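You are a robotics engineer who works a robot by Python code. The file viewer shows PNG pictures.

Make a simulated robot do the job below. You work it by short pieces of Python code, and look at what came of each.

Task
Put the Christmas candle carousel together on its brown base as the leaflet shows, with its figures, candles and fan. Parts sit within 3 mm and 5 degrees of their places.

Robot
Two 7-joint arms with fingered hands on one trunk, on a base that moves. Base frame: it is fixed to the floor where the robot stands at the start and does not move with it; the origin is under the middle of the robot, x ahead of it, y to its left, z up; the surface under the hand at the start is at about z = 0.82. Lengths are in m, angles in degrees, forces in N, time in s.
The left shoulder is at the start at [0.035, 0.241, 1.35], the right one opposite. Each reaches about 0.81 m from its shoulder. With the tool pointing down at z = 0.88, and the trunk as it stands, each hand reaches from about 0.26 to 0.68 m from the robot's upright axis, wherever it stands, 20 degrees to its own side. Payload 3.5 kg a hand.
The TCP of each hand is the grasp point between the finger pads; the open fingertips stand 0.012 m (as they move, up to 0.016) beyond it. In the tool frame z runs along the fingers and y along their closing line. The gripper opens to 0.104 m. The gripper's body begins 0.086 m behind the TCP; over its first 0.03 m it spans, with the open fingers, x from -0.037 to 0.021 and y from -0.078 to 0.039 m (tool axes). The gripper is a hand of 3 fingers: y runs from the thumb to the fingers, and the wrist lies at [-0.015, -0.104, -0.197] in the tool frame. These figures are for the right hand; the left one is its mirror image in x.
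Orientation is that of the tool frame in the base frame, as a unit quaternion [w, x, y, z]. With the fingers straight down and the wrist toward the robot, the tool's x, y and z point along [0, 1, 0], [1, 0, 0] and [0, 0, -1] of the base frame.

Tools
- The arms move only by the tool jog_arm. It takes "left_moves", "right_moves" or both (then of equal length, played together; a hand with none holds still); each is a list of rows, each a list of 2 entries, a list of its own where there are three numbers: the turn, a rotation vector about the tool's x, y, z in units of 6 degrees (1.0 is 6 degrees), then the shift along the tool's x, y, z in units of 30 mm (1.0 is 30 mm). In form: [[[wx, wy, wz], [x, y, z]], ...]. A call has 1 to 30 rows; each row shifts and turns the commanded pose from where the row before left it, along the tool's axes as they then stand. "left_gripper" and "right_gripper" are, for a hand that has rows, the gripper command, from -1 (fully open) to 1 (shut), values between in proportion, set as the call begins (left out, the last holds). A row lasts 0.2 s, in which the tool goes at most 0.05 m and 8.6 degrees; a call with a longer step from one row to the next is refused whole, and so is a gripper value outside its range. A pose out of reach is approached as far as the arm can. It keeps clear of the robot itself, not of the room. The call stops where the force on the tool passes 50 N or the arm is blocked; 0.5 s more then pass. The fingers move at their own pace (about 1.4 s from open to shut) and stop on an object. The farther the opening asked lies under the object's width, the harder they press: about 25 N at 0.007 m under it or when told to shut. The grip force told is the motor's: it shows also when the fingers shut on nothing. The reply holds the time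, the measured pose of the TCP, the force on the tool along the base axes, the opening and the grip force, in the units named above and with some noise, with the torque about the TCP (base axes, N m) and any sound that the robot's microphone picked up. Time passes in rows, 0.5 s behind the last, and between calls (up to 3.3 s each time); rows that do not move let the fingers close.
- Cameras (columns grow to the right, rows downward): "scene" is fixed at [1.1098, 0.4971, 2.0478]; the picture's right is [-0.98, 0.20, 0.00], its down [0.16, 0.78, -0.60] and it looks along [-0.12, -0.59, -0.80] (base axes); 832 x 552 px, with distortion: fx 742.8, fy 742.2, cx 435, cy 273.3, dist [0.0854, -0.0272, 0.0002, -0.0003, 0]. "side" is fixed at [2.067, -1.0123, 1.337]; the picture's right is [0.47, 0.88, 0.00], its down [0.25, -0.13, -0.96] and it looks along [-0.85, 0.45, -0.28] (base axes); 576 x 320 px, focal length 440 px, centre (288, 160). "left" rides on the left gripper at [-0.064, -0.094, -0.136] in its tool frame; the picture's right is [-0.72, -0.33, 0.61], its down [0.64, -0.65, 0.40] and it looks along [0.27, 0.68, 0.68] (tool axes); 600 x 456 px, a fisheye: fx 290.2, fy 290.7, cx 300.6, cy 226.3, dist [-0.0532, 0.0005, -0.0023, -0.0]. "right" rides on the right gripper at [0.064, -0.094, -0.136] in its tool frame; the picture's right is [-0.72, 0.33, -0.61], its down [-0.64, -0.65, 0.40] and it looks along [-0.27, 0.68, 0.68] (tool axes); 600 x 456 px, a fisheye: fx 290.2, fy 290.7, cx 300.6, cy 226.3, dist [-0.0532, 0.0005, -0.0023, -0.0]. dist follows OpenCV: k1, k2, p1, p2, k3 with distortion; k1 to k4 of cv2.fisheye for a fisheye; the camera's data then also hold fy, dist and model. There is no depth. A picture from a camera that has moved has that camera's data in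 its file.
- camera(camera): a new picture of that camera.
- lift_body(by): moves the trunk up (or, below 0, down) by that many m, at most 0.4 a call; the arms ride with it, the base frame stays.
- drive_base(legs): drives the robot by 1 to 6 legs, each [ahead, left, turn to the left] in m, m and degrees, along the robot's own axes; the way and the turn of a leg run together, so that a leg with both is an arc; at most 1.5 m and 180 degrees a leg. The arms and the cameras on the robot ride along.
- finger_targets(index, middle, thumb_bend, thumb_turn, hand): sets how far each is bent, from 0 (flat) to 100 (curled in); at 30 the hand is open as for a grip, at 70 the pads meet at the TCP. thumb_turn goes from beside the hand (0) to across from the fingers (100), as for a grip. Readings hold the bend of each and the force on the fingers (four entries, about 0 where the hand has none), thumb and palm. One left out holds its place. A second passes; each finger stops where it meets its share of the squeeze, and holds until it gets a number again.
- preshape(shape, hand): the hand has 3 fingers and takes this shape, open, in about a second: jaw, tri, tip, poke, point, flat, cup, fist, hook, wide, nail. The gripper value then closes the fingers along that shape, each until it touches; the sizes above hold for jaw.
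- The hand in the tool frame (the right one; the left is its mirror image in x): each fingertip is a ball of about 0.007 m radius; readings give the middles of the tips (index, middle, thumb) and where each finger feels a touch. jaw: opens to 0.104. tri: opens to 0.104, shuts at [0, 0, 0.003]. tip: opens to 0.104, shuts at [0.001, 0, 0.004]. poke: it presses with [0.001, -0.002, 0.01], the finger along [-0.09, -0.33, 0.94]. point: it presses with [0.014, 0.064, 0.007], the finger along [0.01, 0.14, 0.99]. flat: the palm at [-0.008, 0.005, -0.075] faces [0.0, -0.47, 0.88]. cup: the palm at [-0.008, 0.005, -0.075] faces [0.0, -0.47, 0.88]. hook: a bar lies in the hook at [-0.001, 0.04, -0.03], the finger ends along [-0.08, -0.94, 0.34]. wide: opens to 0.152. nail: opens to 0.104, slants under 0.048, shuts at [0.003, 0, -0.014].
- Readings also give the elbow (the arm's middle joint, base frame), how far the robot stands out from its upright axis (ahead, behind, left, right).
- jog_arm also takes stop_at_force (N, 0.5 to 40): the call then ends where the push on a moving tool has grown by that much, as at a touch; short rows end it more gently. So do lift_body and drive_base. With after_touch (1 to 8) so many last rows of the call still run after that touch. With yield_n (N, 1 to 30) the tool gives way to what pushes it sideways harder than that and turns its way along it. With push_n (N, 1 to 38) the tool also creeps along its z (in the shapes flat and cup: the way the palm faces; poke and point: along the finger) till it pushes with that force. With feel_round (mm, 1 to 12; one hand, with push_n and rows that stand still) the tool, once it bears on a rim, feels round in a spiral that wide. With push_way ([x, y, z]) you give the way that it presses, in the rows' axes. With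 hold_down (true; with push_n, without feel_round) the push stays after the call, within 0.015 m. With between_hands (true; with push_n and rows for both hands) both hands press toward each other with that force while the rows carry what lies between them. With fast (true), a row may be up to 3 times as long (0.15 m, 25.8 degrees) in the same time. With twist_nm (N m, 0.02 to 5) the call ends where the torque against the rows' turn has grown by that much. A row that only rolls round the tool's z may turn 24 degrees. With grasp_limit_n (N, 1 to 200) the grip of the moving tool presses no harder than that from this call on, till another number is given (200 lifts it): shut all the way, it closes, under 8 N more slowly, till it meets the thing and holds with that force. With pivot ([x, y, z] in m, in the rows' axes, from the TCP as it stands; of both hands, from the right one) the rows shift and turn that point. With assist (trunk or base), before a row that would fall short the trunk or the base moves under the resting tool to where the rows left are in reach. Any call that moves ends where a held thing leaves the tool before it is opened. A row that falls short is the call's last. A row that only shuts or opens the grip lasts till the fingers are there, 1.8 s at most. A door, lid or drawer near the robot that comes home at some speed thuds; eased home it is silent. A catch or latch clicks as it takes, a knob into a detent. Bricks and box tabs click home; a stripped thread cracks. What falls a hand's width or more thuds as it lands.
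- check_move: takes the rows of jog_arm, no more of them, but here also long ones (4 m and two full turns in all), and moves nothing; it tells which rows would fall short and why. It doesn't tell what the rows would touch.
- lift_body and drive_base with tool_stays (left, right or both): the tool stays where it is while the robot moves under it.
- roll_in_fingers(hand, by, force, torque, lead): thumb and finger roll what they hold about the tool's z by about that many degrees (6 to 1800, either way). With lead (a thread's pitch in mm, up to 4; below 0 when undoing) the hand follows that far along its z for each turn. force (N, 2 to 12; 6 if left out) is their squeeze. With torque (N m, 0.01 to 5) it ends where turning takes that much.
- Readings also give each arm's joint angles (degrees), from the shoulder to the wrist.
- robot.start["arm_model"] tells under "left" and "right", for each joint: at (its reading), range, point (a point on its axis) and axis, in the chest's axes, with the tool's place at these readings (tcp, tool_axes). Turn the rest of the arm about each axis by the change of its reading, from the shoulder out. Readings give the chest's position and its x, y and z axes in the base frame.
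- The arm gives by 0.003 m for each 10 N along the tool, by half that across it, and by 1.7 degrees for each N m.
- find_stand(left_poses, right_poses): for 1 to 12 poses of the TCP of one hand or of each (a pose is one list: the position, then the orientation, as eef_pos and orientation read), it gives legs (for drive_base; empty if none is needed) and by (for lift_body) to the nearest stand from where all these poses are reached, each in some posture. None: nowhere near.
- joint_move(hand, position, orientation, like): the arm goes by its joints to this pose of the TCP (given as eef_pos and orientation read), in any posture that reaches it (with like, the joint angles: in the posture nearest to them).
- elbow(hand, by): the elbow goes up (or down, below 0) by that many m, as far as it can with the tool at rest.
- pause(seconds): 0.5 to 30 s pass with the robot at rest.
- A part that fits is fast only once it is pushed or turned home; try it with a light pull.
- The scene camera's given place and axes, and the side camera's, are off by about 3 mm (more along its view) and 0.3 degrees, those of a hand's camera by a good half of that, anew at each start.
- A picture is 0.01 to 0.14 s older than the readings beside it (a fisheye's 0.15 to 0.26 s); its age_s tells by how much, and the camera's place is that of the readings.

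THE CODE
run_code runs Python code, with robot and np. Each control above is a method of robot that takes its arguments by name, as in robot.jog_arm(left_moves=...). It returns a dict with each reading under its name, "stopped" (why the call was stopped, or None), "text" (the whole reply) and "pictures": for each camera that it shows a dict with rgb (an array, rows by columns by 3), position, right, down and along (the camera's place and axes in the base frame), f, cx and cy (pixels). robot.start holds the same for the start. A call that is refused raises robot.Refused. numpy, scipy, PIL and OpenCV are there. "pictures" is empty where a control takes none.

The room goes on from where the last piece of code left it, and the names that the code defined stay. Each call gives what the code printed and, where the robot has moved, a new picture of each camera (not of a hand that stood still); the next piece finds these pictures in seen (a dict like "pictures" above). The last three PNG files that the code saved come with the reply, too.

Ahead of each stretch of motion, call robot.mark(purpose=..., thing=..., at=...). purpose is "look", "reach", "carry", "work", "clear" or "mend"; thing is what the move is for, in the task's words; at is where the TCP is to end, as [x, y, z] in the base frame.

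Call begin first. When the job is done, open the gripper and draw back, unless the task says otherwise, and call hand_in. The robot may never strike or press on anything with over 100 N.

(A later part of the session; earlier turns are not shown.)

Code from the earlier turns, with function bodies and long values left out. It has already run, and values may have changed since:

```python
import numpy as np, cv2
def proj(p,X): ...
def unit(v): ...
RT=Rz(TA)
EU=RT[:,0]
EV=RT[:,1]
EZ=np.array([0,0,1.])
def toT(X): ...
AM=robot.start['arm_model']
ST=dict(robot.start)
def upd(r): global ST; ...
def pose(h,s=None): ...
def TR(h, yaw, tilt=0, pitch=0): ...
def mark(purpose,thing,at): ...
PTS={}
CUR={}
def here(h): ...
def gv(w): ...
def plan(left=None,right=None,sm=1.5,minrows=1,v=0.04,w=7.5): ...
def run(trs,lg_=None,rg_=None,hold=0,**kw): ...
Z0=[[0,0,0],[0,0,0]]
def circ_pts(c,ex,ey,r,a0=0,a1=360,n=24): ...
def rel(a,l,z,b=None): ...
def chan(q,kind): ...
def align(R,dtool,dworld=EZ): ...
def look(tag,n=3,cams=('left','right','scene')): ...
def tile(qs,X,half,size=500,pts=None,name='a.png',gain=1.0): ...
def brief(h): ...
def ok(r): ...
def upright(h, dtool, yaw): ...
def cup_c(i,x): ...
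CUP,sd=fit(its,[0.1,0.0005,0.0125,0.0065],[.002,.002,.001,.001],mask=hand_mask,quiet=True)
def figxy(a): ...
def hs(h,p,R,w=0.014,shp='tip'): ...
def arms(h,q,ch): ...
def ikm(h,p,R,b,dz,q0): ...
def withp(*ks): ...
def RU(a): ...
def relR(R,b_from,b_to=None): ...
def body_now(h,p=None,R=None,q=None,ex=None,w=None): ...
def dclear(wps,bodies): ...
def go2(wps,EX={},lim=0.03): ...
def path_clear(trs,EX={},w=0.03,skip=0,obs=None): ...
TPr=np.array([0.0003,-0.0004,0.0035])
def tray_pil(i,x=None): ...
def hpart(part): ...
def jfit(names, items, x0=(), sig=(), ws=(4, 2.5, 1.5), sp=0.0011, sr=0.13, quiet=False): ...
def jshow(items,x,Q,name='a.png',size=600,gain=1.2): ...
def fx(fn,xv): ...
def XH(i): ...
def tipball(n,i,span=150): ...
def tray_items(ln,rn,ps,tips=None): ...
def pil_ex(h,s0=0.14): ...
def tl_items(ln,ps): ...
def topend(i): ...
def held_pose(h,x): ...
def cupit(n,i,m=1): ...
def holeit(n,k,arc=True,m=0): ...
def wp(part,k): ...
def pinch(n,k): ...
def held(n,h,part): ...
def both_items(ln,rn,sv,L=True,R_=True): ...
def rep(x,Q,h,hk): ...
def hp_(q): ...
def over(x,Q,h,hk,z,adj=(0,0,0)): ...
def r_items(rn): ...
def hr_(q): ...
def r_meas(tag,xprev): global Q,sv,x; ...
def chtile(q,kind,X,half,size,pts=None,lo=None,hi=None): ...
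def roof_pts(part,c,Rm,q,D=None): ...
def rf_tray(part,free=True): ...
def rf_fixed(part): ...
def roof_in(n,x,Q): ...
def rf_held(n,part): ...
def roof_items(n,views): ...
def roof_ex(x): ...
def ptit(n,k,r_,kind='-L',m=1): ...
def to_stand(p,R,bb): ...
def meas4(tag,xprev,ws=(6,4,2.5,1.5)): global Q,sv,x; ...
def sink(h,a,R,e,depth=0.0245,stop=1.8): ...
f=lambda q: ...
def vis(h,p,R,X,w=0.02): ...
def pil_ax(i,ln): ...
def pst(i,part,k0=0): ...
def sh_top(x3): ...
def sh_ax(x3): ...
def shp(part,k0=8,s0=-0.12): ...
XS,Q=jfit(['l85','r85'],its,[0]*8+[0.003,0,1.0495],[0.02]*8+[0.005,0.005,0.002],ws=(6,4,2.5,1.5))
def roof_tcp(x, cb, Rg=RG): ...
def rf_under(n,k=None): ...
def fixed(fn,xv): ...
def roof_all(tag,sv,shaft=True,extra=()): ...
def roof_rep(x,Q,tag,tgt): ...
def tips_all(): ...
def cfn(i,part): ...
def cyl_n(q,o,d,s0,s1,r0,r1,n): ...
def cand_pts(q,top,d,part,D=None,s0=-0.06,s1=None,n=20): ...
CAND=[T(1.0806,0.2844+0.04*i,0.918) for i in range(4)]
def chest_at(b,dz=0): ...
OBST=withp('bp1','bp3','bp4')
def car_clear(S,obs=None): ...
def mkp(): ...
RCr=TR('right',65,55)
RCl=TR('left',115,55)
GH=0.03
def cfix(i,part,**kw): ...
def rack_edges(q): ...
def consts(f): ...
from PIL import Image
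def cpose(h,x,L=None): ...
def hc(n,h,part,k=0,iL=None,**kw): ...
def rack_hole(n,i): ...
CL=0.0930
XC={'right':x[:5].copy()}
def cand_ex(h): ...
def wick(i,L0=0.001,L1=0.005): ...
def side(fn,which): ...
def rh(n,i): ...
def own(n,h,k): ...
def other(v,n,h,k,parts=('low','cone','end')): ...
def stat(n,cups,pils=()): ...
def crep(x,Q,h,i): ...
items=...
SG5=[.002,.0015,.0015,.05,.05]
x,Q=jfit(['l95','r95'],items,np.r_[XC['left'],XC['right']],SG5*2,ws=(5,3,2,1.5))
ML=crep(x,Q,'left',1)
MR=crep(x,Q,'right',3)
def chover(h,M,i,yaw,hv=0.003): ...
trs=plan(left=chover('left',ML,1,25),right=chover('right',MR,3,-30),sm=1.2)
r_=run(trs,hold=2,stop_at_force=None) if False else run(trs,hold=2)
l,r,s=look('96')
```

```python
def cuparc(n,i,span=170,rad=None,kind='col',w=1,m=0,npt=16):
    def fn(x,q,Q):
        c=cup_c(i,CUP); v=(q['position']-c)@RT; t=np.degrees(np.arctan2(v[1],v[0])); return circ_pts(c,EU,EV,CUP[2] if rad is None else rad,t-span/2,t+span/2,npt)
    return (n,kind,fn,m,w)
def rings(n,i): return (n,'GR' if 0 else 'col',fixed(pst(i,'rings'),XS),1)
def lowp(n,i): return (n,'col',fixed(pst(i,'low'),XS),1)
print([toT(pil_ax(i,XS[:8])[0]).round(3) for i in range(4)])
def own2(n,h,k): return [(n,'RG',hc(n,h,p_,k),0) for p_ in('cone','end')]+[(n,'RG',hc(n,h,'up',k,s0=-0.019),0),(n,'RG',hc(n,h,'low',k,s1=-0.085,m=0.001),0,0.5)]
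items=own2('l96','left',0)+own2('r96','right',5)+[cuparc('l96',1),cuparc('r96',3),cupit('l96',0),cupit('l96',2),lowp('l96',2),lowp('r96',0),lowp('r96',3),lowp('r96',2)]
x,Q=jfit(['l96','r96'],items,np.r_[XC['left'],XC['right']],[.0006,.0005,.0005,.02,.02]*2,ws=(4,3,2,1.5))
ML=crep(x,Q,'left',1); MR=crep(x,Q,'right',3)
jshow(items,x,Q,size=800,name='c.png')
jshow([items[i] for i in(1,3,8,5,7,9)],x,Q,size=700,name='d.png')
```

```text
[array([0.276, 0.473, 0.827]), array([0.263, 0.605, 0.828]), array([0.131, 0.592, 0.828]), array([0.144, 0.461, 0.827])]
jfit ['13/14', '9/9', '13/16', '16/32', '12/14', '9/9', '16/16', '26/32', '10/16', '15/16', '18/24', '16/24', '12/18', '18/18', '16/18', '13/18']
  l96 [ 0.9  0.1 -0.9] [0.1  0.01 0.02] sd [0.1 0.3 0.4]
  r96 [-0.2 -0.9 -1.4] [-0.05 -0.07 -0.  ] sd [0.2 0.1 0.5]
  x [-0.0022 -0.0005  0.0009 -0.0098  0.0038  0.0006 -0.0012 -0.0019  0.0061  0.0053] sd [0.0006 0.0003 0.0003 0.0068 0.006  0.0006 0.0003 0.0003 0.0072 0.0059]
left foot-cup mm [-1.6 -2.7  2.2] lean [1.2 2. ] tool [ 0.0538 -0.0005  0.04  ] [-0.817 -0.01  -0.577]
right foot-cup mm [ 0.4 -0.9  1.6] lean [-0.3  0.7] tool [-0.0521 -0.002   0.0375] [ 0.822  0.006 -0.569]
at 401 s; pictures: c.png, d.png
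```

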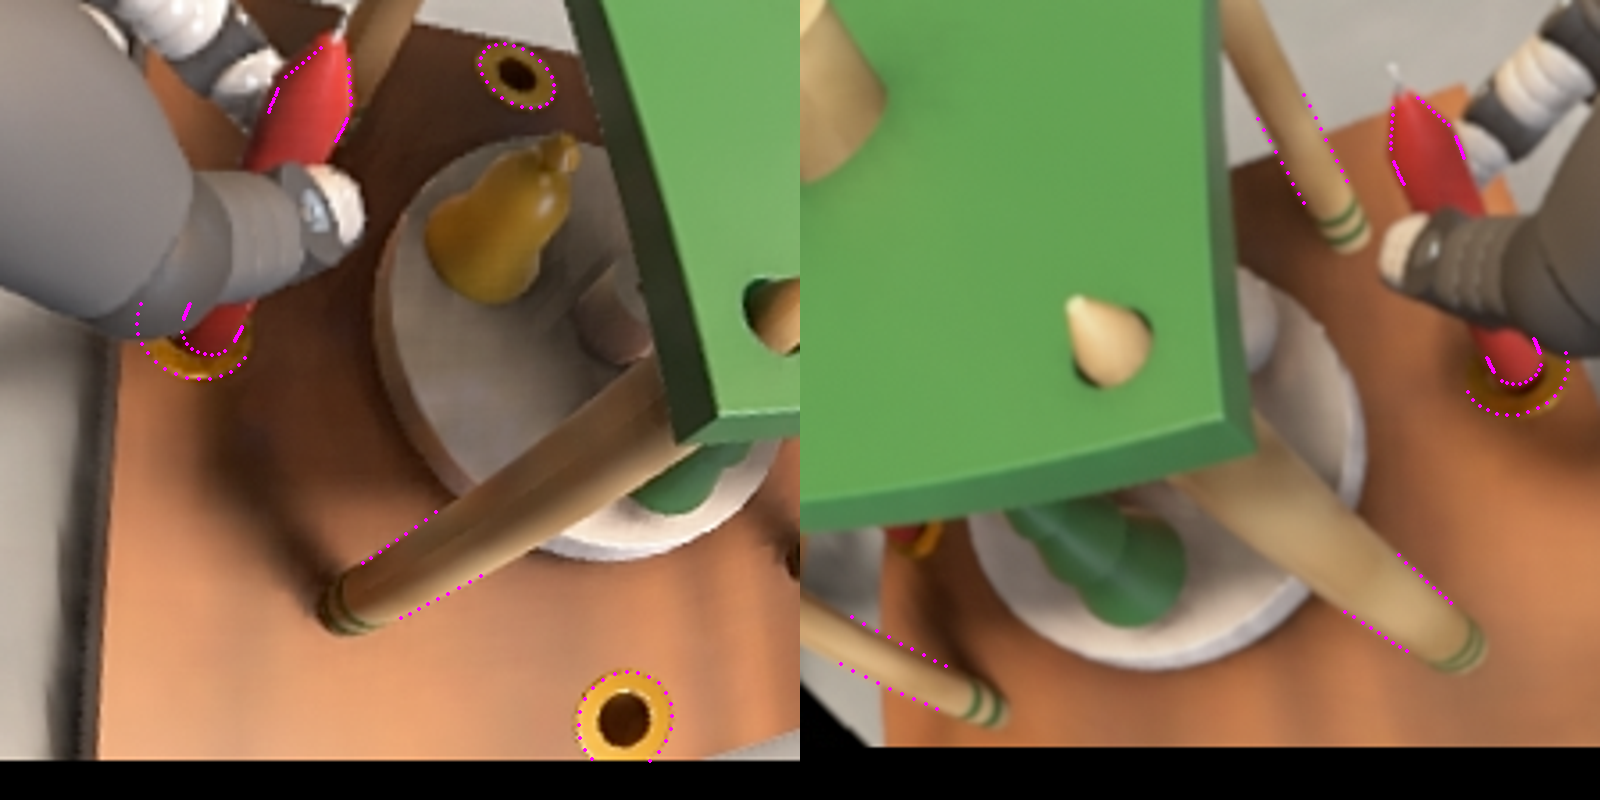

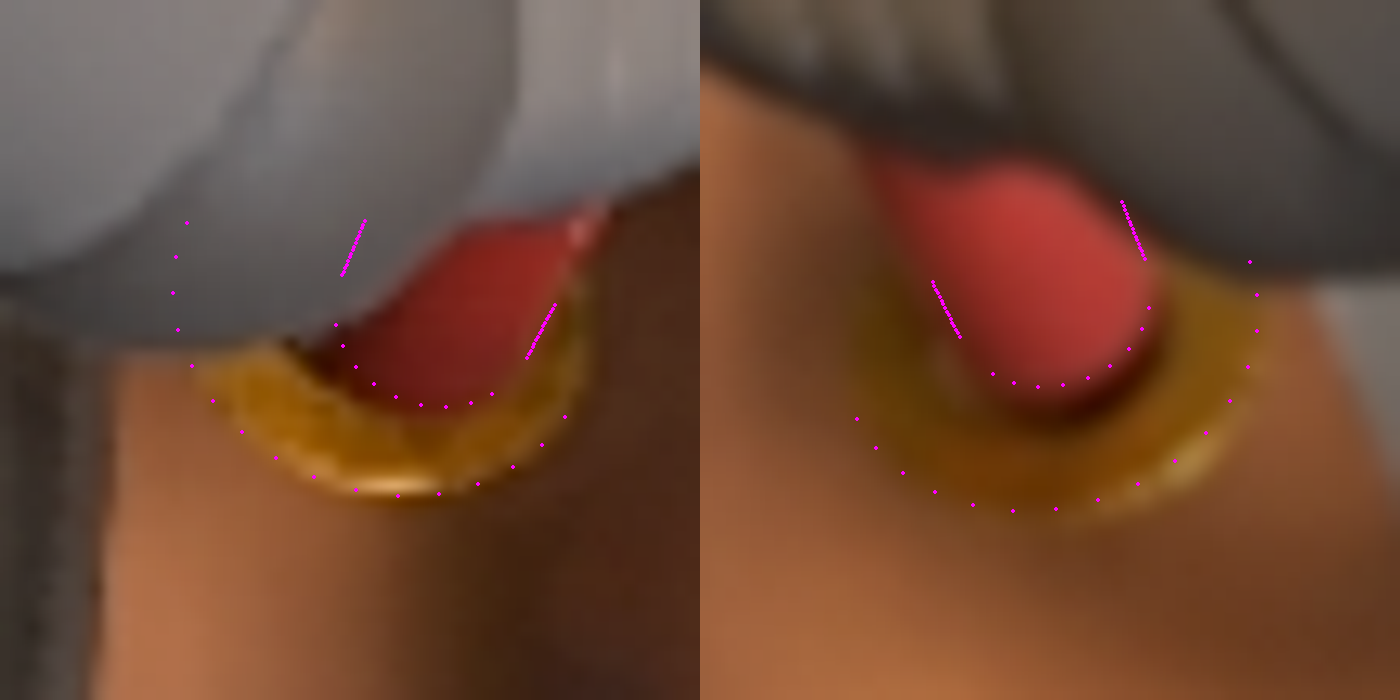

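```python
_chan_old=chan
def chan(q,kind):
    if kind in('yel','-yel','red'):
        a=q['rgb'].astype(np.float32); R,G,B=a[...,0],a[...,1],a[...,2]
        if kind=='red': return np.ascontiguousarray(300*(R-G)/(R+G+B+30))
        y=np.ascontiguousarray(400*(G-B)/(R+G+B+40)); return y if kind=='yel' else -y
    return _chan_old(q,kind)
def showch(qs,X,half,kind,name,size=500):
    ts=[]
    for q,X_ in zip(qs,X):
        uv=proj(q,X_); h=int(max(10,np.linalg.norm(proj(q,X_+half*unit(np.cross(X_-q['position'],EZ)))-uv))); u,v=uv.round().astype(int)
        c=chan(q,kind)[max(0,v-h):v+h,max(0,u-h):u+h]; c=(c-c.min())/(np.ptp(c)+1e-6)*255
        ts.append(np.array(Image.fromarray(c.astype(np.uint8)).resize((size,size),Image.BICUBIC)))
    Image.fromarray(np.hstack(ts)).save(name)
showch([l,r,l,l],[cup_c(1,CUP),cup_c(3,CUP),cup_c(0,CUP),cup_c(2,CUP)],0.02,'yel','a.png')
showch([l,r],[cup_c(1,CUP),cup_c(3,CUP)],0.02,'red','b.png')
```

```text
at 401 s; pictures: a.png, b.png
```

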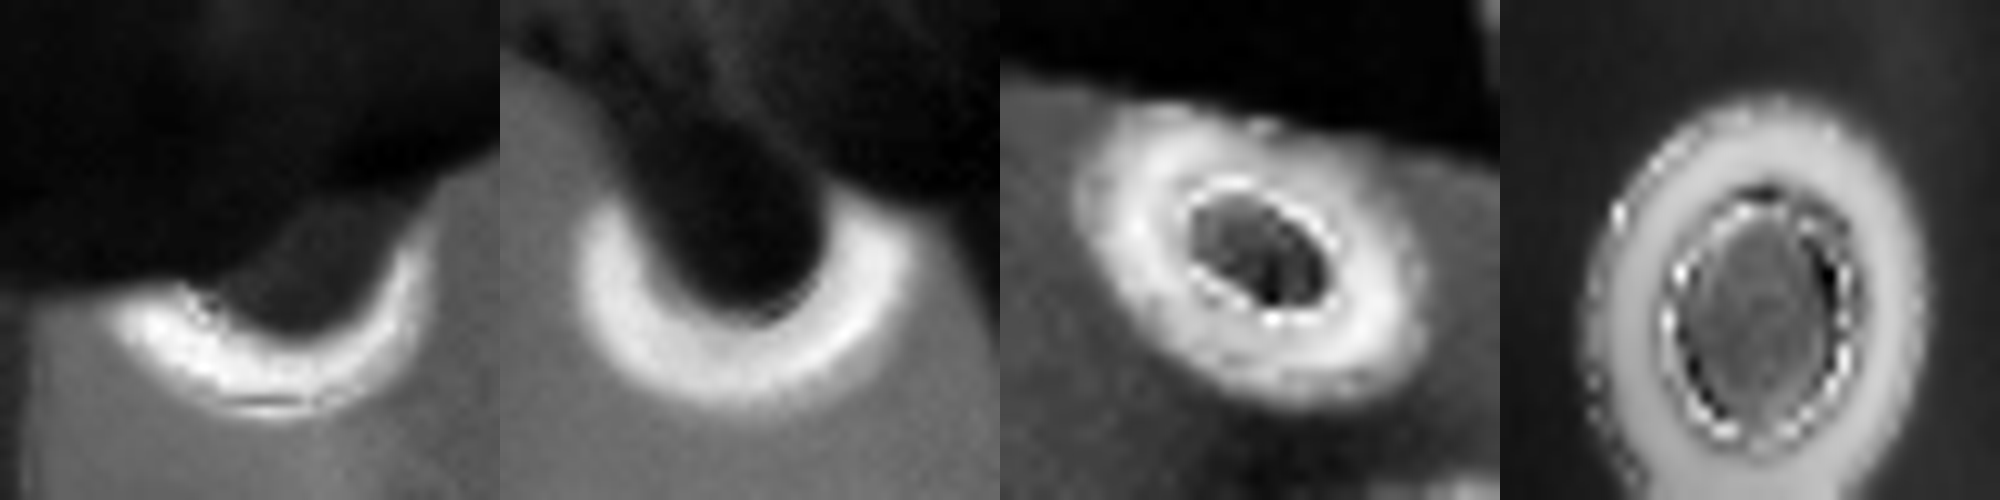

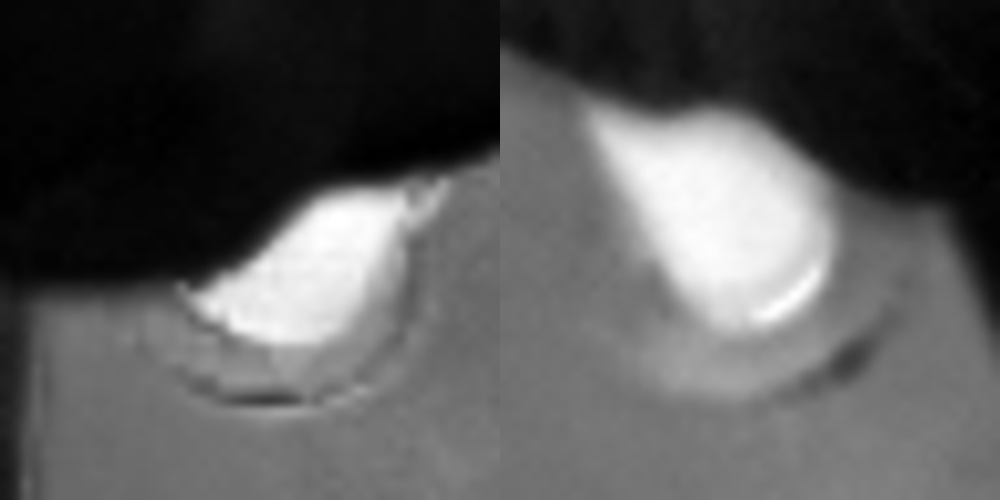

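```python
def cuparc(n,i,a0=-85,a1=85,kind='yel',w=1,m=0,npt=16,ir=None):
    def fn(x,q,Q):
        c=cup_c(i,CUP); v=(q['position']-c)@RT; t=np.degrees(np.arctan2(v[1],v[0])); return circ_pts(c,EU,EV,CUP[2]+(0 if ir is None else x[ir]),t+a0,t+a1,npt)
    return (n,kind,fn,m,w)
items=own2('l96','left',0)+own2('r96','right',5)+[cuparc('l96',1,-15,125,ir=10),cuparc('r96',3,-125,60,ir=11),cuparc('l96',0,-150,150,ir=10),cuparc('l96',2,60,300,ir=10),lowp('l96',2),lowp('r96',0),lowp('r96',3),lowp('r96',2)]
items[3]=('l96','RG',side(hc('l96','left','low',0,s1=-0.083,m=0.001),'R'),0,0.7)
x,Q=jfit(['l96','r96'],items,np.r_[XC['left'],XC['right'],0,0],[.0006,.0005,.0005,.02,.02]*2+[.0004]*2,ws=(4,3,2,1.5))
ML=crep(x,Q,'left',1); MR=crep(x,Q,'right',3)
jshow([items[i] for i in(1,3,8,5,7,9)],x,Q,size=700,name='d.png')
```

```text
jfit ['13/14', '9/9', '13/16', '16/16', '12/14', '9/9', '16/16', '26/32', '14/16', '16/16', '11/16', '11/16', '12/18', '18/18', '15/18', '14/18']
  l96 [0.5 0.7 0.8] [ 0.06 -0.07  0.  ] sd [0.1 0.3 0.4]
  r96 [-0.1 -0.8 -0.8] [-0.03 -0.01  0.03] sd [0.2 0.1 0.5]
  x [-0.0022 -0.0005  0.0009 -0.0093  0.0027  0.0006 -0.0012 -0.0019  0.0061  0.0053  0.0007 -0.0002] sd [0.0006 0.0003 0.0003 0.0068 0.0059 0.0006 0.0003 0.0003 0.0072 0.0059 0.0001 0.0001]
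left foot-cup mm [-2.  -2.2  3.8] lean [1.2 2. ] tool [ 0.0538 -0.0006  0.04  ] [-0.818 -0.009 -0.576]
right foot-cup mm [ 0.5 -0.8  2.2] lean [-0.3  0.6] tool [-0.0521 -0.002   0.0375] [ 0.822  0.006 -0.569]
at 401 s; pictures: d.png
```

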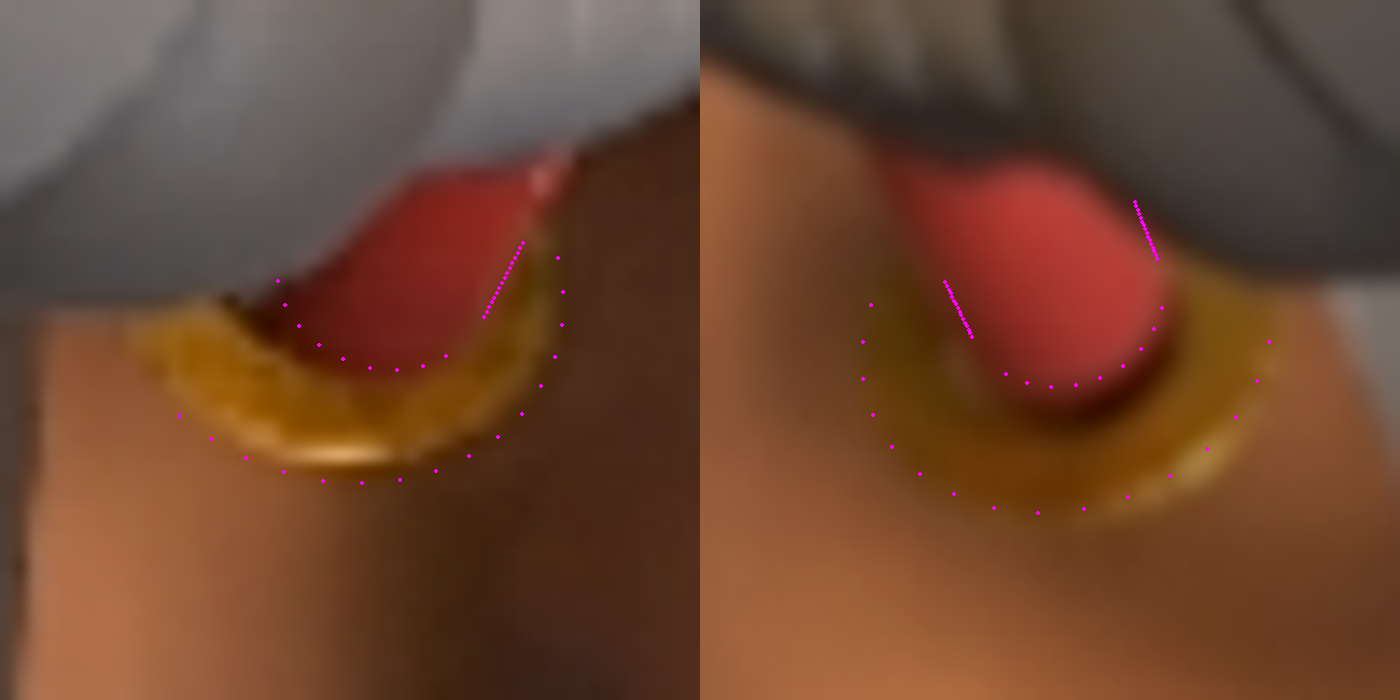

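```python
XC['left']=x[:5].copy(); XC['right']=x[5:10].copy()
def ferr(M,i): a,R,ot,dt_=M; return a+R@ot-cup_c(i,CUP)
eL=RT@np.array([-0.0018,-0.0024,0.003]); eR=RT@np.array([0.0005,-0.0008,0.002])
aL,RL_,_,_=ML; aR,RR_,_,_=MR; CUR['left']=(aL,RL_); CUR['right']=(aR,RR_)
p0=aR-eR; pR0=pose('right')[0]
mark('carry','candle',p0-0.018*EZ)
trs=plan(left=[(aL-eL+0.0015*EZ,RL_,0.001),(aL-eL+0.0015*EZ,RL_,0.001)],right=[(p0+0.0007*EZ,RR_,0.001),(p0-0.003*EZ,RR_,0.001),(p0-0.024*EZ,RR_,0.004)],sm=0.7)
print(len(trs['left']),[((p_-aL)@RT*1000).round(1).tolist() for p_,_ in trs['left']])
r_=run(trs,hold=1,stop_at_force=1.8); brief('left'); brief('right'); print('right moved',((pose('right')[0]-pR0)@RT*1000).round(1))
l,r,s=look('97')
tile([l,r],cup_c(1,CUP)+0.015*EZ,0.04,600,name='a.png'); tile([r],cup_c(3,CUP)+0.015*EZ,0.04,600,name='b.png')
```

```text
13 [[-0.0, 0.0, 0.0], [0.1, 0.1, -0.1], [0.3, 0.4, -0.2], [0.4, 0.6, -0.4], [0.6, 0.8, -0.5], [0.7, 1.0, -0.6], [0.9, 1.2, -0.8], [1.1, 1.4, -0.9], [1.2, 1.6, -1.0], [1.4, 1.8, -1.1], [1.5, 2.1, -1.3], [1.7, 2.3, -1.4], [1.8, 2.4, -1.5]]
left miss mm [-2.  -1.  -1.4] deg [ 0. -0. -0.]
right miss mm [0.  0.  1.9] deg [0.  0.  0.1]
left w 0.0117 g 5.7 ff [4.8, 0.0, 0.0, 0.1, 4.7, 0.1] tips [[-0.0011, 0.0112, 0.0042], [0.0082, -0.0027, -0.0582], [0.0008, -0.0123, 0.0016]] touch [[-0.0004, 0.0065, 0.0028], None, [0.0005, -0.0071, 0.0024]] F [-0.5 -0.2 -0.1]
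right w 0.0064 g 11.7 ff [11.7, 0.0, 0.0, 0.0, 11.4, 0.0] tips [[0.0005, 0.0097, 0.0036], [-0.0078, -0.0017, -0.0592], [0.0004, -0.0133, 0.0022]] touch [[-0.0001, 0.0057, 0.0034], None, [-0.0004, -0.0079, 0.0018]] F [ 0.1 -0.4  1.3]
right moved [ -0.7   0.4 -25.1]
tile l97 (np.int64(244), np.int64(275)) 5.882
tile r97 (np.int64(52), np.int64(326)) 8.108
tile r97 (np.int64(242), np.int64(248)) 5.172
at 404 s; pictures: scene, right, side, a.png, b.png
```

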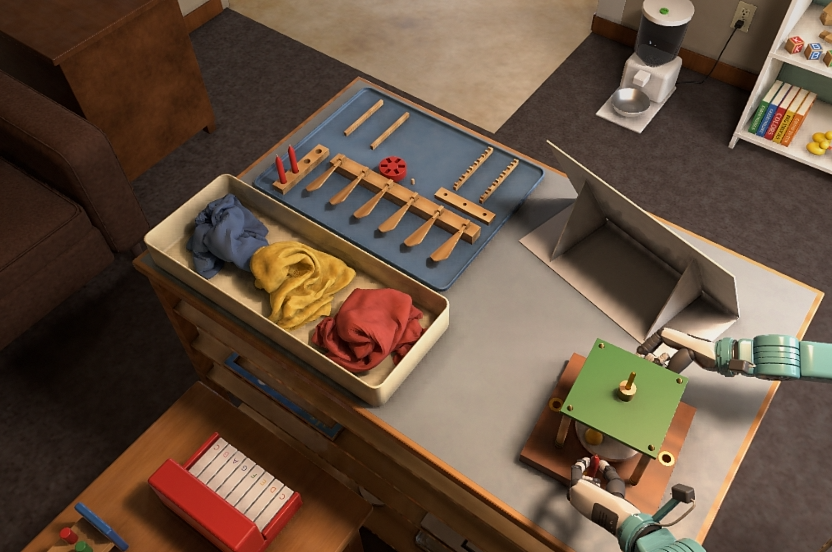

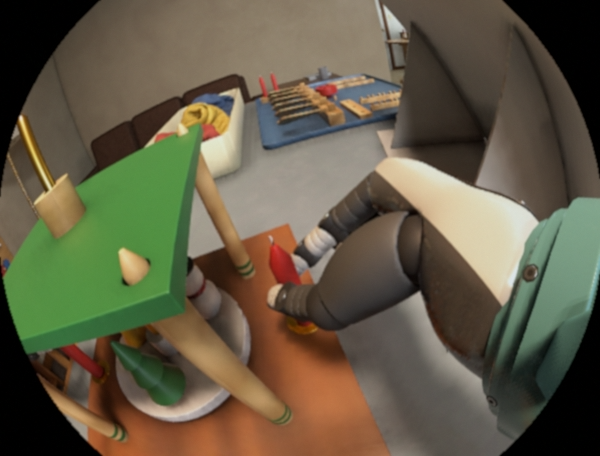

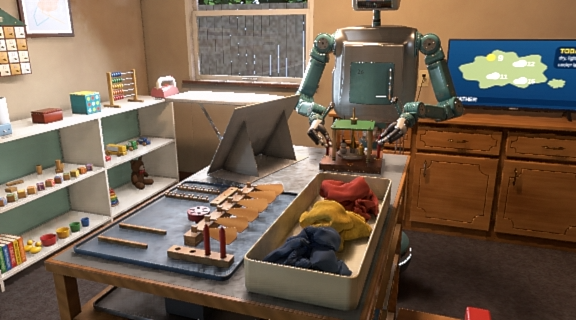

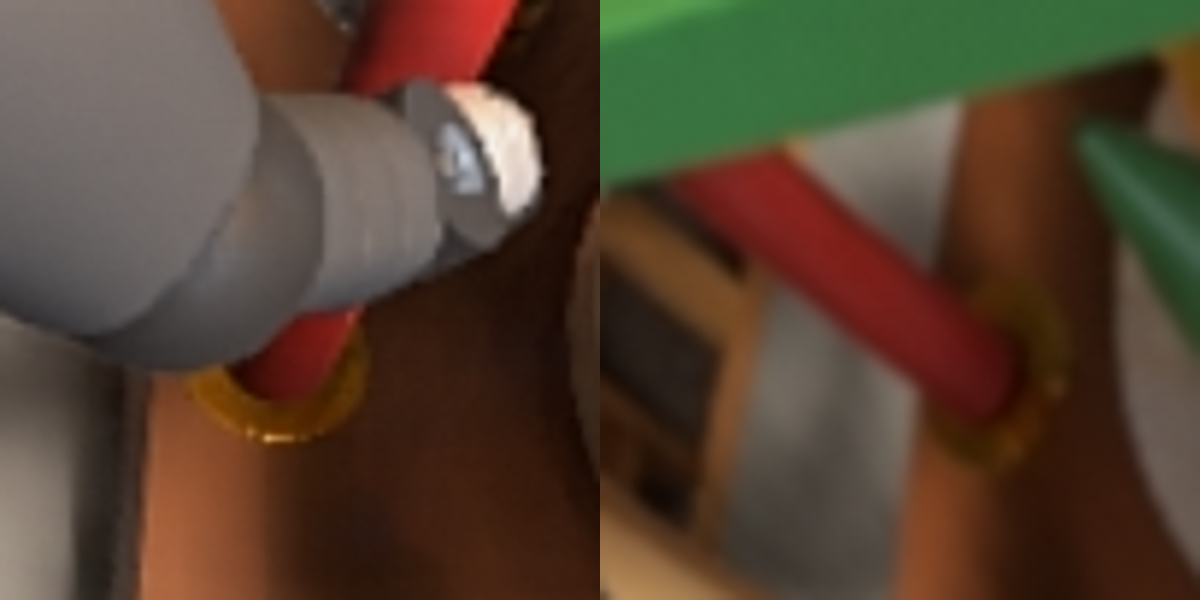

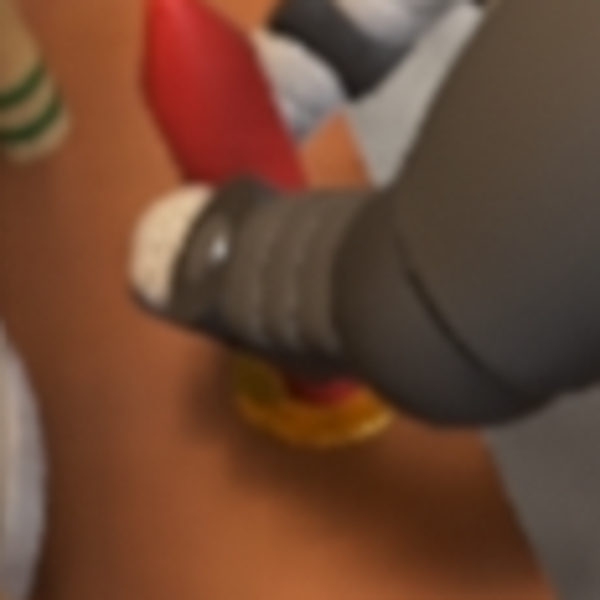

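```python
items=own2('l97','left',0)+[cuparc('l97',1,-15,125,ir=5),cuparc('l97',0,-150,150,ir=5),cuparc('l97',2,60,300,ir=5),lowp('l97',2)]
items[3]=('l97','RG',side(hc('l97','left','low',0,s1=-0.083,m=0.001),'R'),0,0.7)
items+=[('r97','RG',hc('l97','left','low',0,s1=-0.062),0),('r97','RG',hc('l97','left','end',0),0),cuparc('r97',1,-110,110,ir=6),cuparc('r97',3,-100,30,ir=6),lowp('r97',0),lowp('r97',3),lowp('r97',2)]
x,Q=jfit(['l97','r97'],items,np.r_[XC['left'],0.0004,0],[.0006,.0005,.0005,.02,.02]+[.0004]*2,ws=(4,3,2,1.5))
ML=crep(x,Q,'left',1)
jshow([items[i] for i in(1,3,4,8,9,10)],x,Q,size=700,name='d.png')
```

```text
jfit ['12/14', '7/9', '14/16', '16/16', '10/16', '8/16', '11/16', '7/18', '32/32', '9/9', '14/16', '11/16', '18/18', '14/18', '13/18']
  l97 [0.2 1.2 0.6] [ 0.07 -0.18  0.01] sd [0.1 0.3 0.4]
  r97 [ 0.2 -0.3 -0.2] [0.08 0.05 0.06] sd [0.2 0.1 0.4]
  x [-0.0019 -0.0006  0.001  -0.005   0.0027  0.     -0.0001] sd [0.0004 0.0003 0.0002 0.0055 0.0048 0.0001 0.0001]
left foot-cup mm [-1.5 -0.5  2. ] lean [1.4 2.2] tool [ 0.0536 -0.001   0.0398] [-0.818 -0.005 -0.576]
at 404 s; pictures: d.png
```

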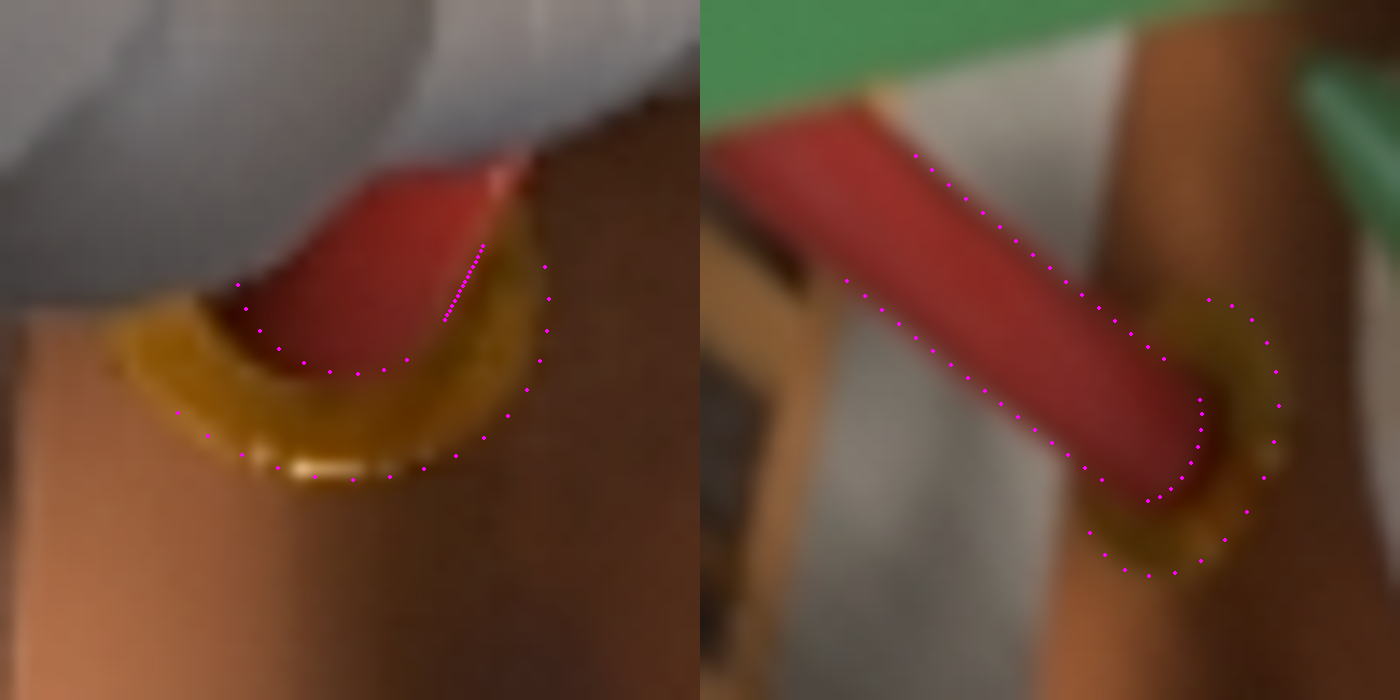

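```python
XC['left']=x[:5].copy()
def csink(h,M,i,e=None,depth=0.0235,stop=1.8):
    a,R,ot,dt_=M; c=cup_c(i,CUP); 
    if e is not None: c=a+R@ot-RT@np.array(e)
    CUR[h]=(a,R); Ru=align(R,dt_); z0=(a+R@ot-c)[2]; P0=pose(h)[0]
    mark('carry','candle',c-0.022*EZ-Ru@ot)
    r=run(plan(**{h:[(c+min(z0,0.001)*EZ-R@ot,R,0.0008),(c-0.003*EZ-R@ot,R,0.001),(c-0.012*EZ-Ru@ot,Ru,0.003),(c-depth*EZ-Ru@ot,Ru,0.004)]},sm=0.7),hold=1,stop_at_force=stop); brief(h)
    print('depth mm',round(-(z0+(pose(h)[0]-P0)[2])*1000,1)); return r
r_=csink('left',ML,1)
l,r,s=look('98')
tile([l,r],cup_c(1,CUP)+0.015*EZ,0.04,600,name='a.png')
```

```text
left miss mm [-0.1  0.4  1.7] deg [-0.2 -0.3  0. ]
STOPPED stopped in row 14 (left hand): the force on the tool changed by as much as was asked; the 
left w 0.0112 g 5.9 ff [4.7, 0.0, 0.1, 0.0, 4.5, 0.0] tips [[-0.0011, 0.0112, 0.0042], [0.0082, -0.0027, -0.0582], [-0.0006, -0.013, 0.0029]] touch [[0.0001, 0.0057, 0.0036], None, [0.0001, -0.0084, 0.0016]] F [-0.5 -0.7  1.5]
depth mm 20.8
tile l98 (np.int64(246), np.int64(255)) 5.357
tile r98 (np.int64(52), np.int64(326)) 8.108
at 408 s; pictures: scene, left, side, a.png
```

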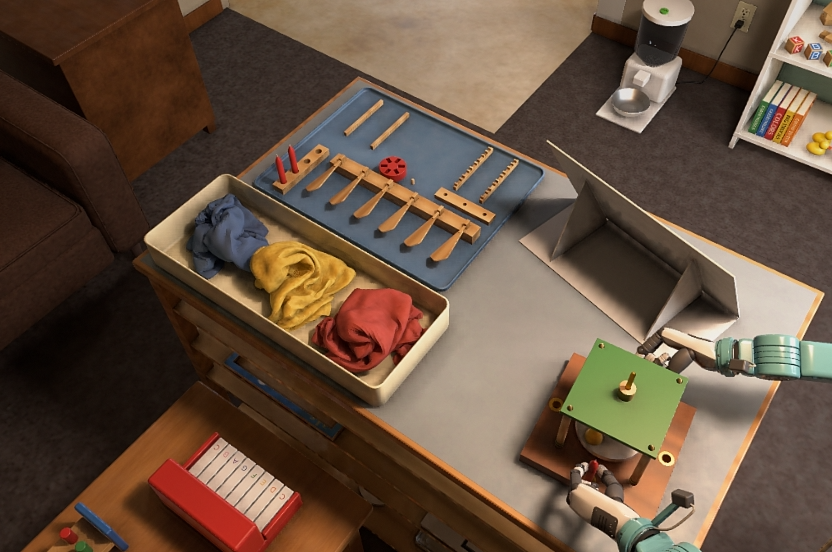

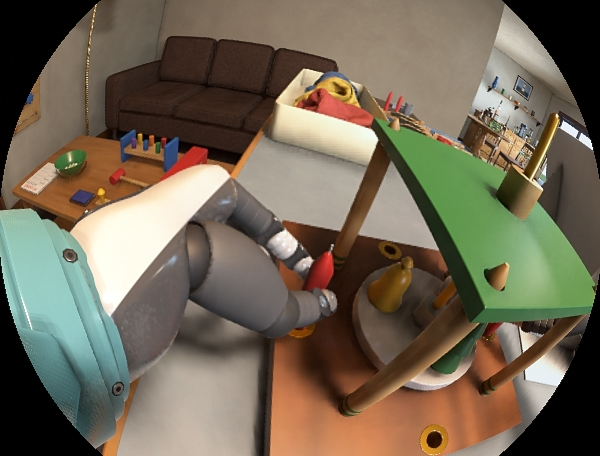

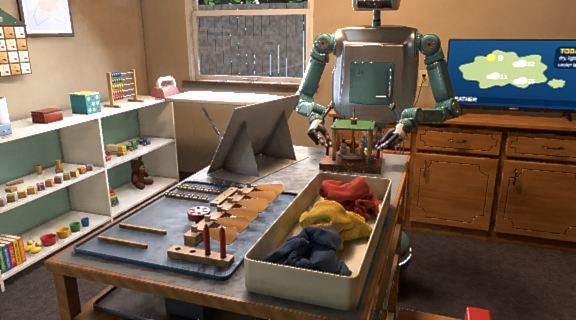

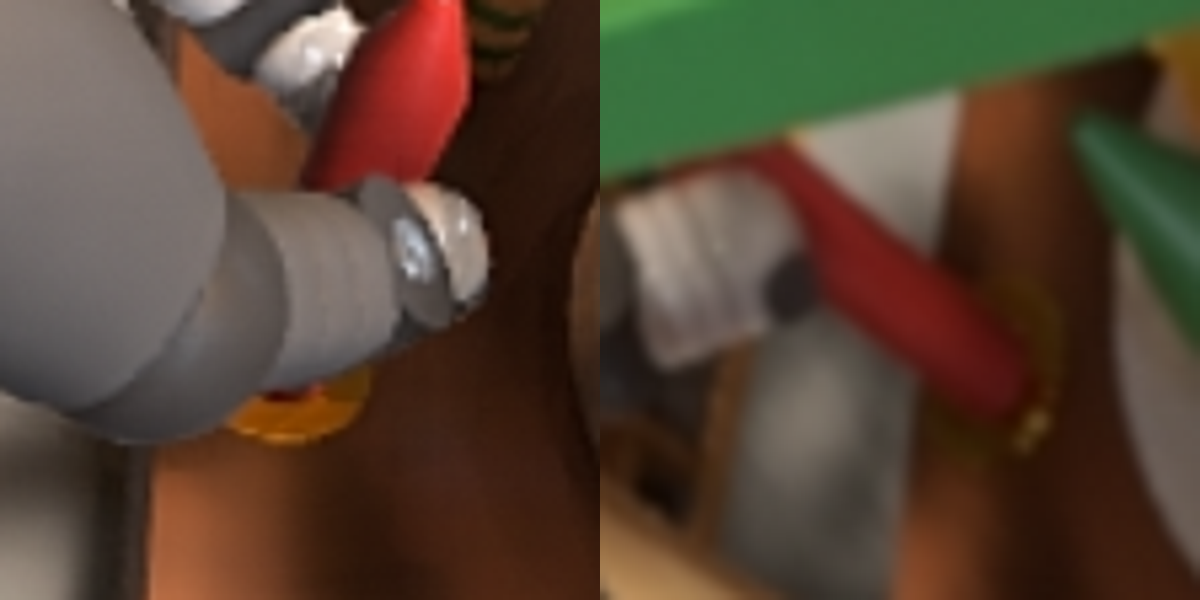

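```python
P0={h:pose(h)[0] for h in('left','right')}
mark('work','candles',P0['left']-0.002*EZ)
r_=run(plan(**{h:[(here(h)[0]-0.0025*EZ,here(h)[1],0.0008)] for h in P0},sm=0.3),hold=2,stop_at_force=4)
for h in P0: brief(h); print(((pose(h)[0]-P0[h])@RT*1000).round(1))
l,r,s=look('99')
items=[(n,'RG',hc(n,h,p_,k),0) for n,h,k in(('l99','left',0),('r99','right',5)) for p_ in('cone','tip')]+[(n,'RG',hc(n,h,'up',k,s0=-0.019),0) for n,h,k in(('l99','left',0),('r99','right',5))]
items+=[cuparc('l99',1,0,110),cuparc('l99',0,-150,150),cuparc('l99',2,60,300),lowp('l99',2),cuparc('r99',1,-110,110),cuparc('r99',3,-100,30),lowp('r99',0),lowp('r99',3),lowp('r99',2),('r99','RG',hc('l99','left','low',0,s1=-0.055,m=0.026),0)]
x,Q=jfit(['l99','r99'],items,np.r_[XC['left'],XC['right']],[.001,.0005,.0005,.02,.02]*2,ws=(4,3,2,1.5))
ML=crep(x,Q,'left',1); MR=crep(x,Q,'right',3)
```

```text
left miss mm [-1.3 -0.2  2. ] deg [-0.1 -0.2 -0. ]
right miss mm [0.4 0.2 1.8] deg [ 0.1 -0.4  0.1]
left w 0.0106 g 11.8 ff [10.5, 0.0, 0.0, 0.0, 10.8, 0.1] tips [[-0.001, 0.0094, 0.0038], [0.008, -0.002, -0.0587], [-0.0013, -0.0125, 0.0019]] touch [[-0.0014, 0.0072, 0.0032], None, [-0.0011, -0.0071, 0.0023]] F [ 0.3 -0.   4.3]
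[-1.2 -1.1 -0.8]
right w 0.0064 g 12.1 ff [12.0, 0.0, 0.0, 0.0, 11.4, 0.1] tips [[0.0005, 0.0097, 0.0036], [-0.0078, -0.0017, -0.0592], [0.0016, -0.013, 0.0031]] touch [[0.0004, 0.0059, 0.0044], None, [-0.0003, -0.0074, 0.0027]] F [-0.  -0.6  4.2]
[ 0.4  0.  -0.6]
jfit ['13/14', '0/1', '8/14', '1/1', '14/16', '16/16', '15/16', '10/16', '11/16', '15/18', '10/16', '14/16', '16/18', '13/18', '14/18', '32/32']
  l99 [1.1 1.1 0.9] [ 0.21 -0.    0.13] sd [0.1 0.2 0.3]
  r99 [ 0.3 -0.   1.6] [0.05 0.05 0.07] sd [0.2 0.1 0.3]
  x [-0.0005 -0.0006  0.0009  0.0138 -0.0028  0.0017 -0.001  -0.0019  0.0095  0.0227] sd [0.0008 0.0003 0.0003 0.0112 0.0094 0.0006 0.0004 0.0003 0.0152 0.0136]
left foot-cup mm [ -0.5  -0.5 -21.1] lean [0.7 0.5] tool [ 0.0526 -0.0022  0.0387] [-0.821  0.014 -0.571]
right foot-cup mm [  0.3  -1.1 -19.4] lean [0.2 1.2] tool [-0.0517 -0.0019  0.036 ] [ 0.832  0.009 -0.555]
at 409 s; pictures: scene, side
```

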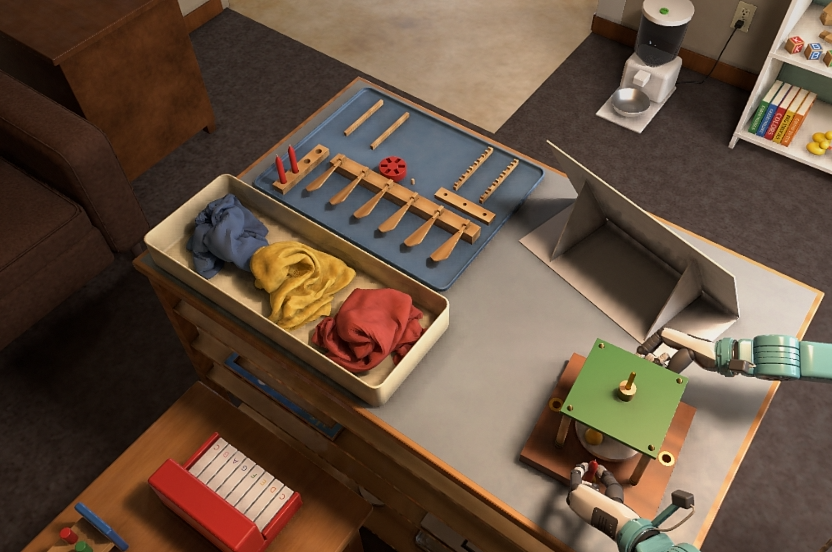

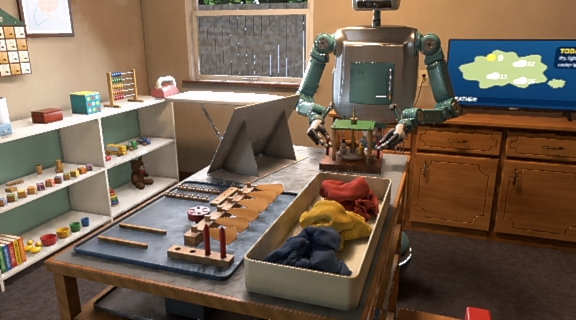

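```python
mark('clear','candles',rel(0.39,0.17,0.96))
r_=upd(robot.jog_arm(left_moves=[Z0],right_moves=[Z0],left_gripper=gv(0.028),right_gripper=gv(0.028))) if False else None
trs={h:[here(h),here(h)] for h in('left','right')}
r_=run(trs,lg_=gv(0.028),rg_=gv(0.028)); brief('left'); brief('right')
for i,nm in((1,'cd2'),(3,'cd4')): OBST[nm]=(toT(cup_c(i,CUP))[:2],0.0062,0.928)
def outp(h,side_):
    p,R=here(h); Rn=relR(RCl if h=='left' else RCr,(0,0,90)); zt=R[:,2]
    return [(p-0.012*zt,R,0.012),(p-0.04*zt,R,0.025),(rel(0.395,0.165*side_,0.96),Rn)]
trs=plan(left=outp('left',1),right=outp('right',-1))
path_clear(trs,{},0.028)
```

```text
left miss mm [-0.8  0.4  1.2] deg [-0.1  0.2 -0.1]
right miss mm [-0.3 -0.   0. ] deg [-0.1  0.3  0. ]
left w 0.0293 g 0.0 ff [0.0, 0.0, 0.0, 0.0, 0.0, 0.0] tips [[-0.0005, 0.0213, 0.0036], [0.0093, -0.0035, -0.0499], [-0.0004, -0.0219, 0.0027]] touch None F [ 0.3 -0.2  0.6]
right w 0.0284 g 0.0 ff [0.0, 0.1, 0.1, 0.1, 0.0, 0.0] tips [[-0.0015, 0.0227, 0.004], [-0.0092, -0.0049, -0.0491], [0.0005, -0.0216, 0.0028]] touch None F [0.  0.1 0.5]
left ik 0.0000 margin 10 j4 [-16  39 -13 134  12 -39  87] cd2:7 cd2:7 cd2:10 cd2:20 cd2:37 cd2:64 roof:87 roof:94
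right ik 0.0000 margin 10 j4 [-13  43 -18 134   6 -39  96] cd4:6 cd4:6 cd4:10 cd4:22 leaf:36 leaf:36 leaf:44 leaf:50
hands 0.166
at 411 s; pictures: scene, right, left, side
```

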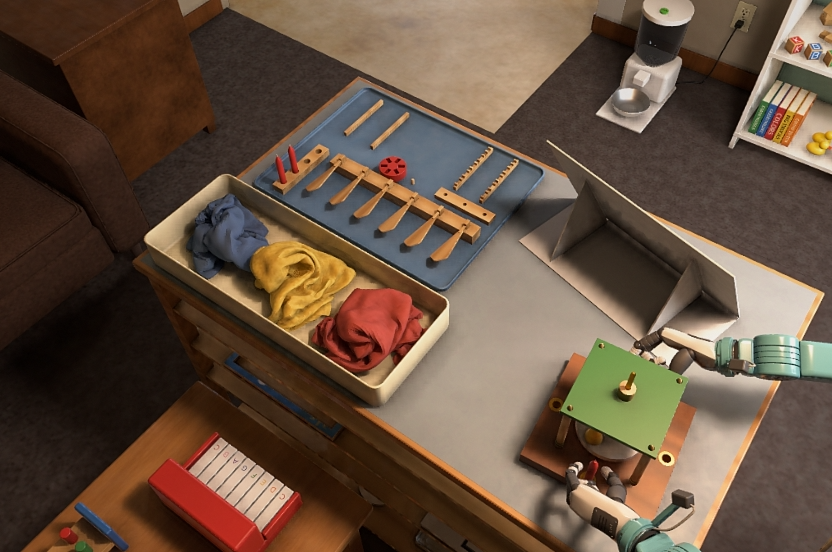

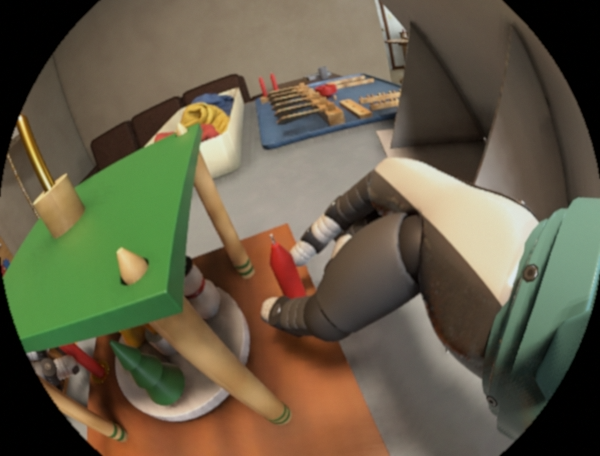

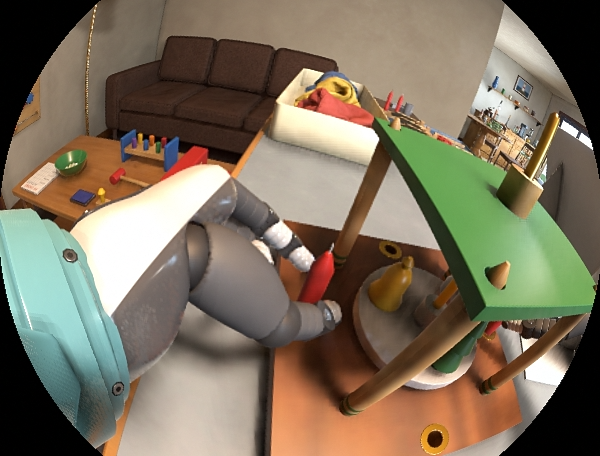

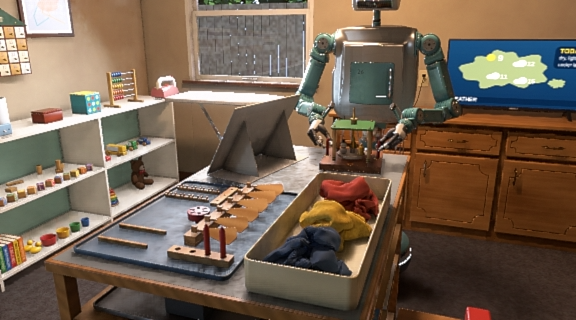

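```python
r_=run(trs,hold=1); ok(r_)
l,r,s=look('100')
tile([l,r,s],PTS['b0']+0.05*EZ,0.14,650,name='a.png')
for bq in [(1.08,-0.29,90),(1.08,-0.275,90),(1.05,-0.285,90),(1.11,-0.285,90)]:
  for dz in (-0.08,-0.12):
    o=[]
    for h,i,yaws in(('right',2,(65,60)),('left',3,(115,120)),('left',2,(115,)),('right',3,(65,))):
        for yw in yaws:
            Rr=TR(h,yw,55); pp=CAND[i]-GH*EZ-Rr@TPr
            q,e,m,j=ikm(h,pp,Rr,bq,dz,ST[h+'_joint angles'])
            o.append('%s%d %d m%d j%d e%.3f el%d'%(h[0],i,yw,m,j,e,q[3]))
    print(bq,dz,' | '.join(o))
print(AM['left']['range'])
```

```text
left miss mm [ 1.5  0.3 -3.8] deg [ 0.2 -0.3  0.3]
right miss mm [-1.6 -1.1 -3.7] deg [-0.  -0.2 -0.1]
tile l100 (np.int64(342), np.int64(171)) 3.25
tile r100 (np.int64(57), np.int64(156)) 2.982
tile s100 (np.int64(524), np.int64(326)) 3.571
(1.08, -0.29, 90) -0.08 r2 65 m25 j2 e0.000 el58 | r2 60 m22 j2 e0.000 el60 | l3 115 m19 j2 e0.000 el37 | l3 120 m15 j2 e0.000 el41 | l2 115 m22 j2 e0.000 el58 | r3 65 m21 j2 e0.000 el37
(1.08, -0.29, 90) -0.12 r2 65 m27 j2 e0.000 el70 | r2 60 m24 j2 e0.000 el71 | l3 115 m21 j2 e0.000 el54 | l3 120 m18 j2 e0.000 el56 | l2 115 m24 j2 e0.000 el70 | r3 65 m24 j2 e0.000 el54
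(1.08, -0.275, 90) -0.08 r2 65 m26 j2 e0.000 el64 | r2 60 m23 j2 e0.000 el65 | l3 115 m21 j2 e0.000 el46 | l3 120 m17 j2 e0.000 el49 | l2 115 m23 j2 e0.000 el64 | r3 65 m23 j2 e0.000 el47
(1.08, -0.275, 90) -0.12 r2 65 m28 j2 e0.000 el75 | r2 60 m25 j2 e0.000 el76 | l3 115 m22 j2 e0.000 el60 | l3 120 m19 j2 e0.000 el62 | l2 115 m25 j2 e0.000 el74 | r3 65 m25 j2 e0.000 el60
(1.05, -0.285, 90) -0.08 r2 65 m30 j2 e0.000 el63 | r2 60 m27 j2 e0.000 el65 | l3 115 m14 j2 e0.000 el34 | l3 120 m11 j2 e0.000 el37 | l2 115 m18 j2 e0.000 el56 | r3 65 m27 j2 e0.000 el45
(1.05, -0.285, 90) -0.12 r2 65 m32 j2 e0.000 el74 | r2 60 m29 j2 e0.000 el76 | l3 115 m17 j2 e0.000 el52 | l3 120 m14 j2 e0.000 el54 | l2 115 m20 j2 e0.000 el68 | r3 65 m29 j2 e0.000 el59
(1.11, -0.285, 90) -0.08 r2 65 m21 j2 e0.000 el56 | r2 60 m17 j2 e0.000 el57 | l3 115 m24 j2 e0.000 el45 | l3 120 m21 j2 e0.000 el48 | l2 115 m27 j2 e0.000 el63 | r3 65 m16 j2 e0.000 el34
(1.11, -0.285, 90) -0.12 r2 65 m23 j2 e0.000 el68 | r2 60 m20 j2 e0.000 el69 | l3 115 m26 j2 e0.000 el59 | l3 120 m23 j2 e0.000 el62 | l2 115 m29 j2 e0.000 el74 | r3 65 m20 j2 e0.000 el52
[[-66.0, 170.0], [-23.0, 147.0], [-147.0, 147.0], [2.0, 144.0], [-164.0, 164.0], [-115.0, 115.0], [-172.0, 172.0]]
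at 413 s; pictures: scene, right, left, side, a.png
```

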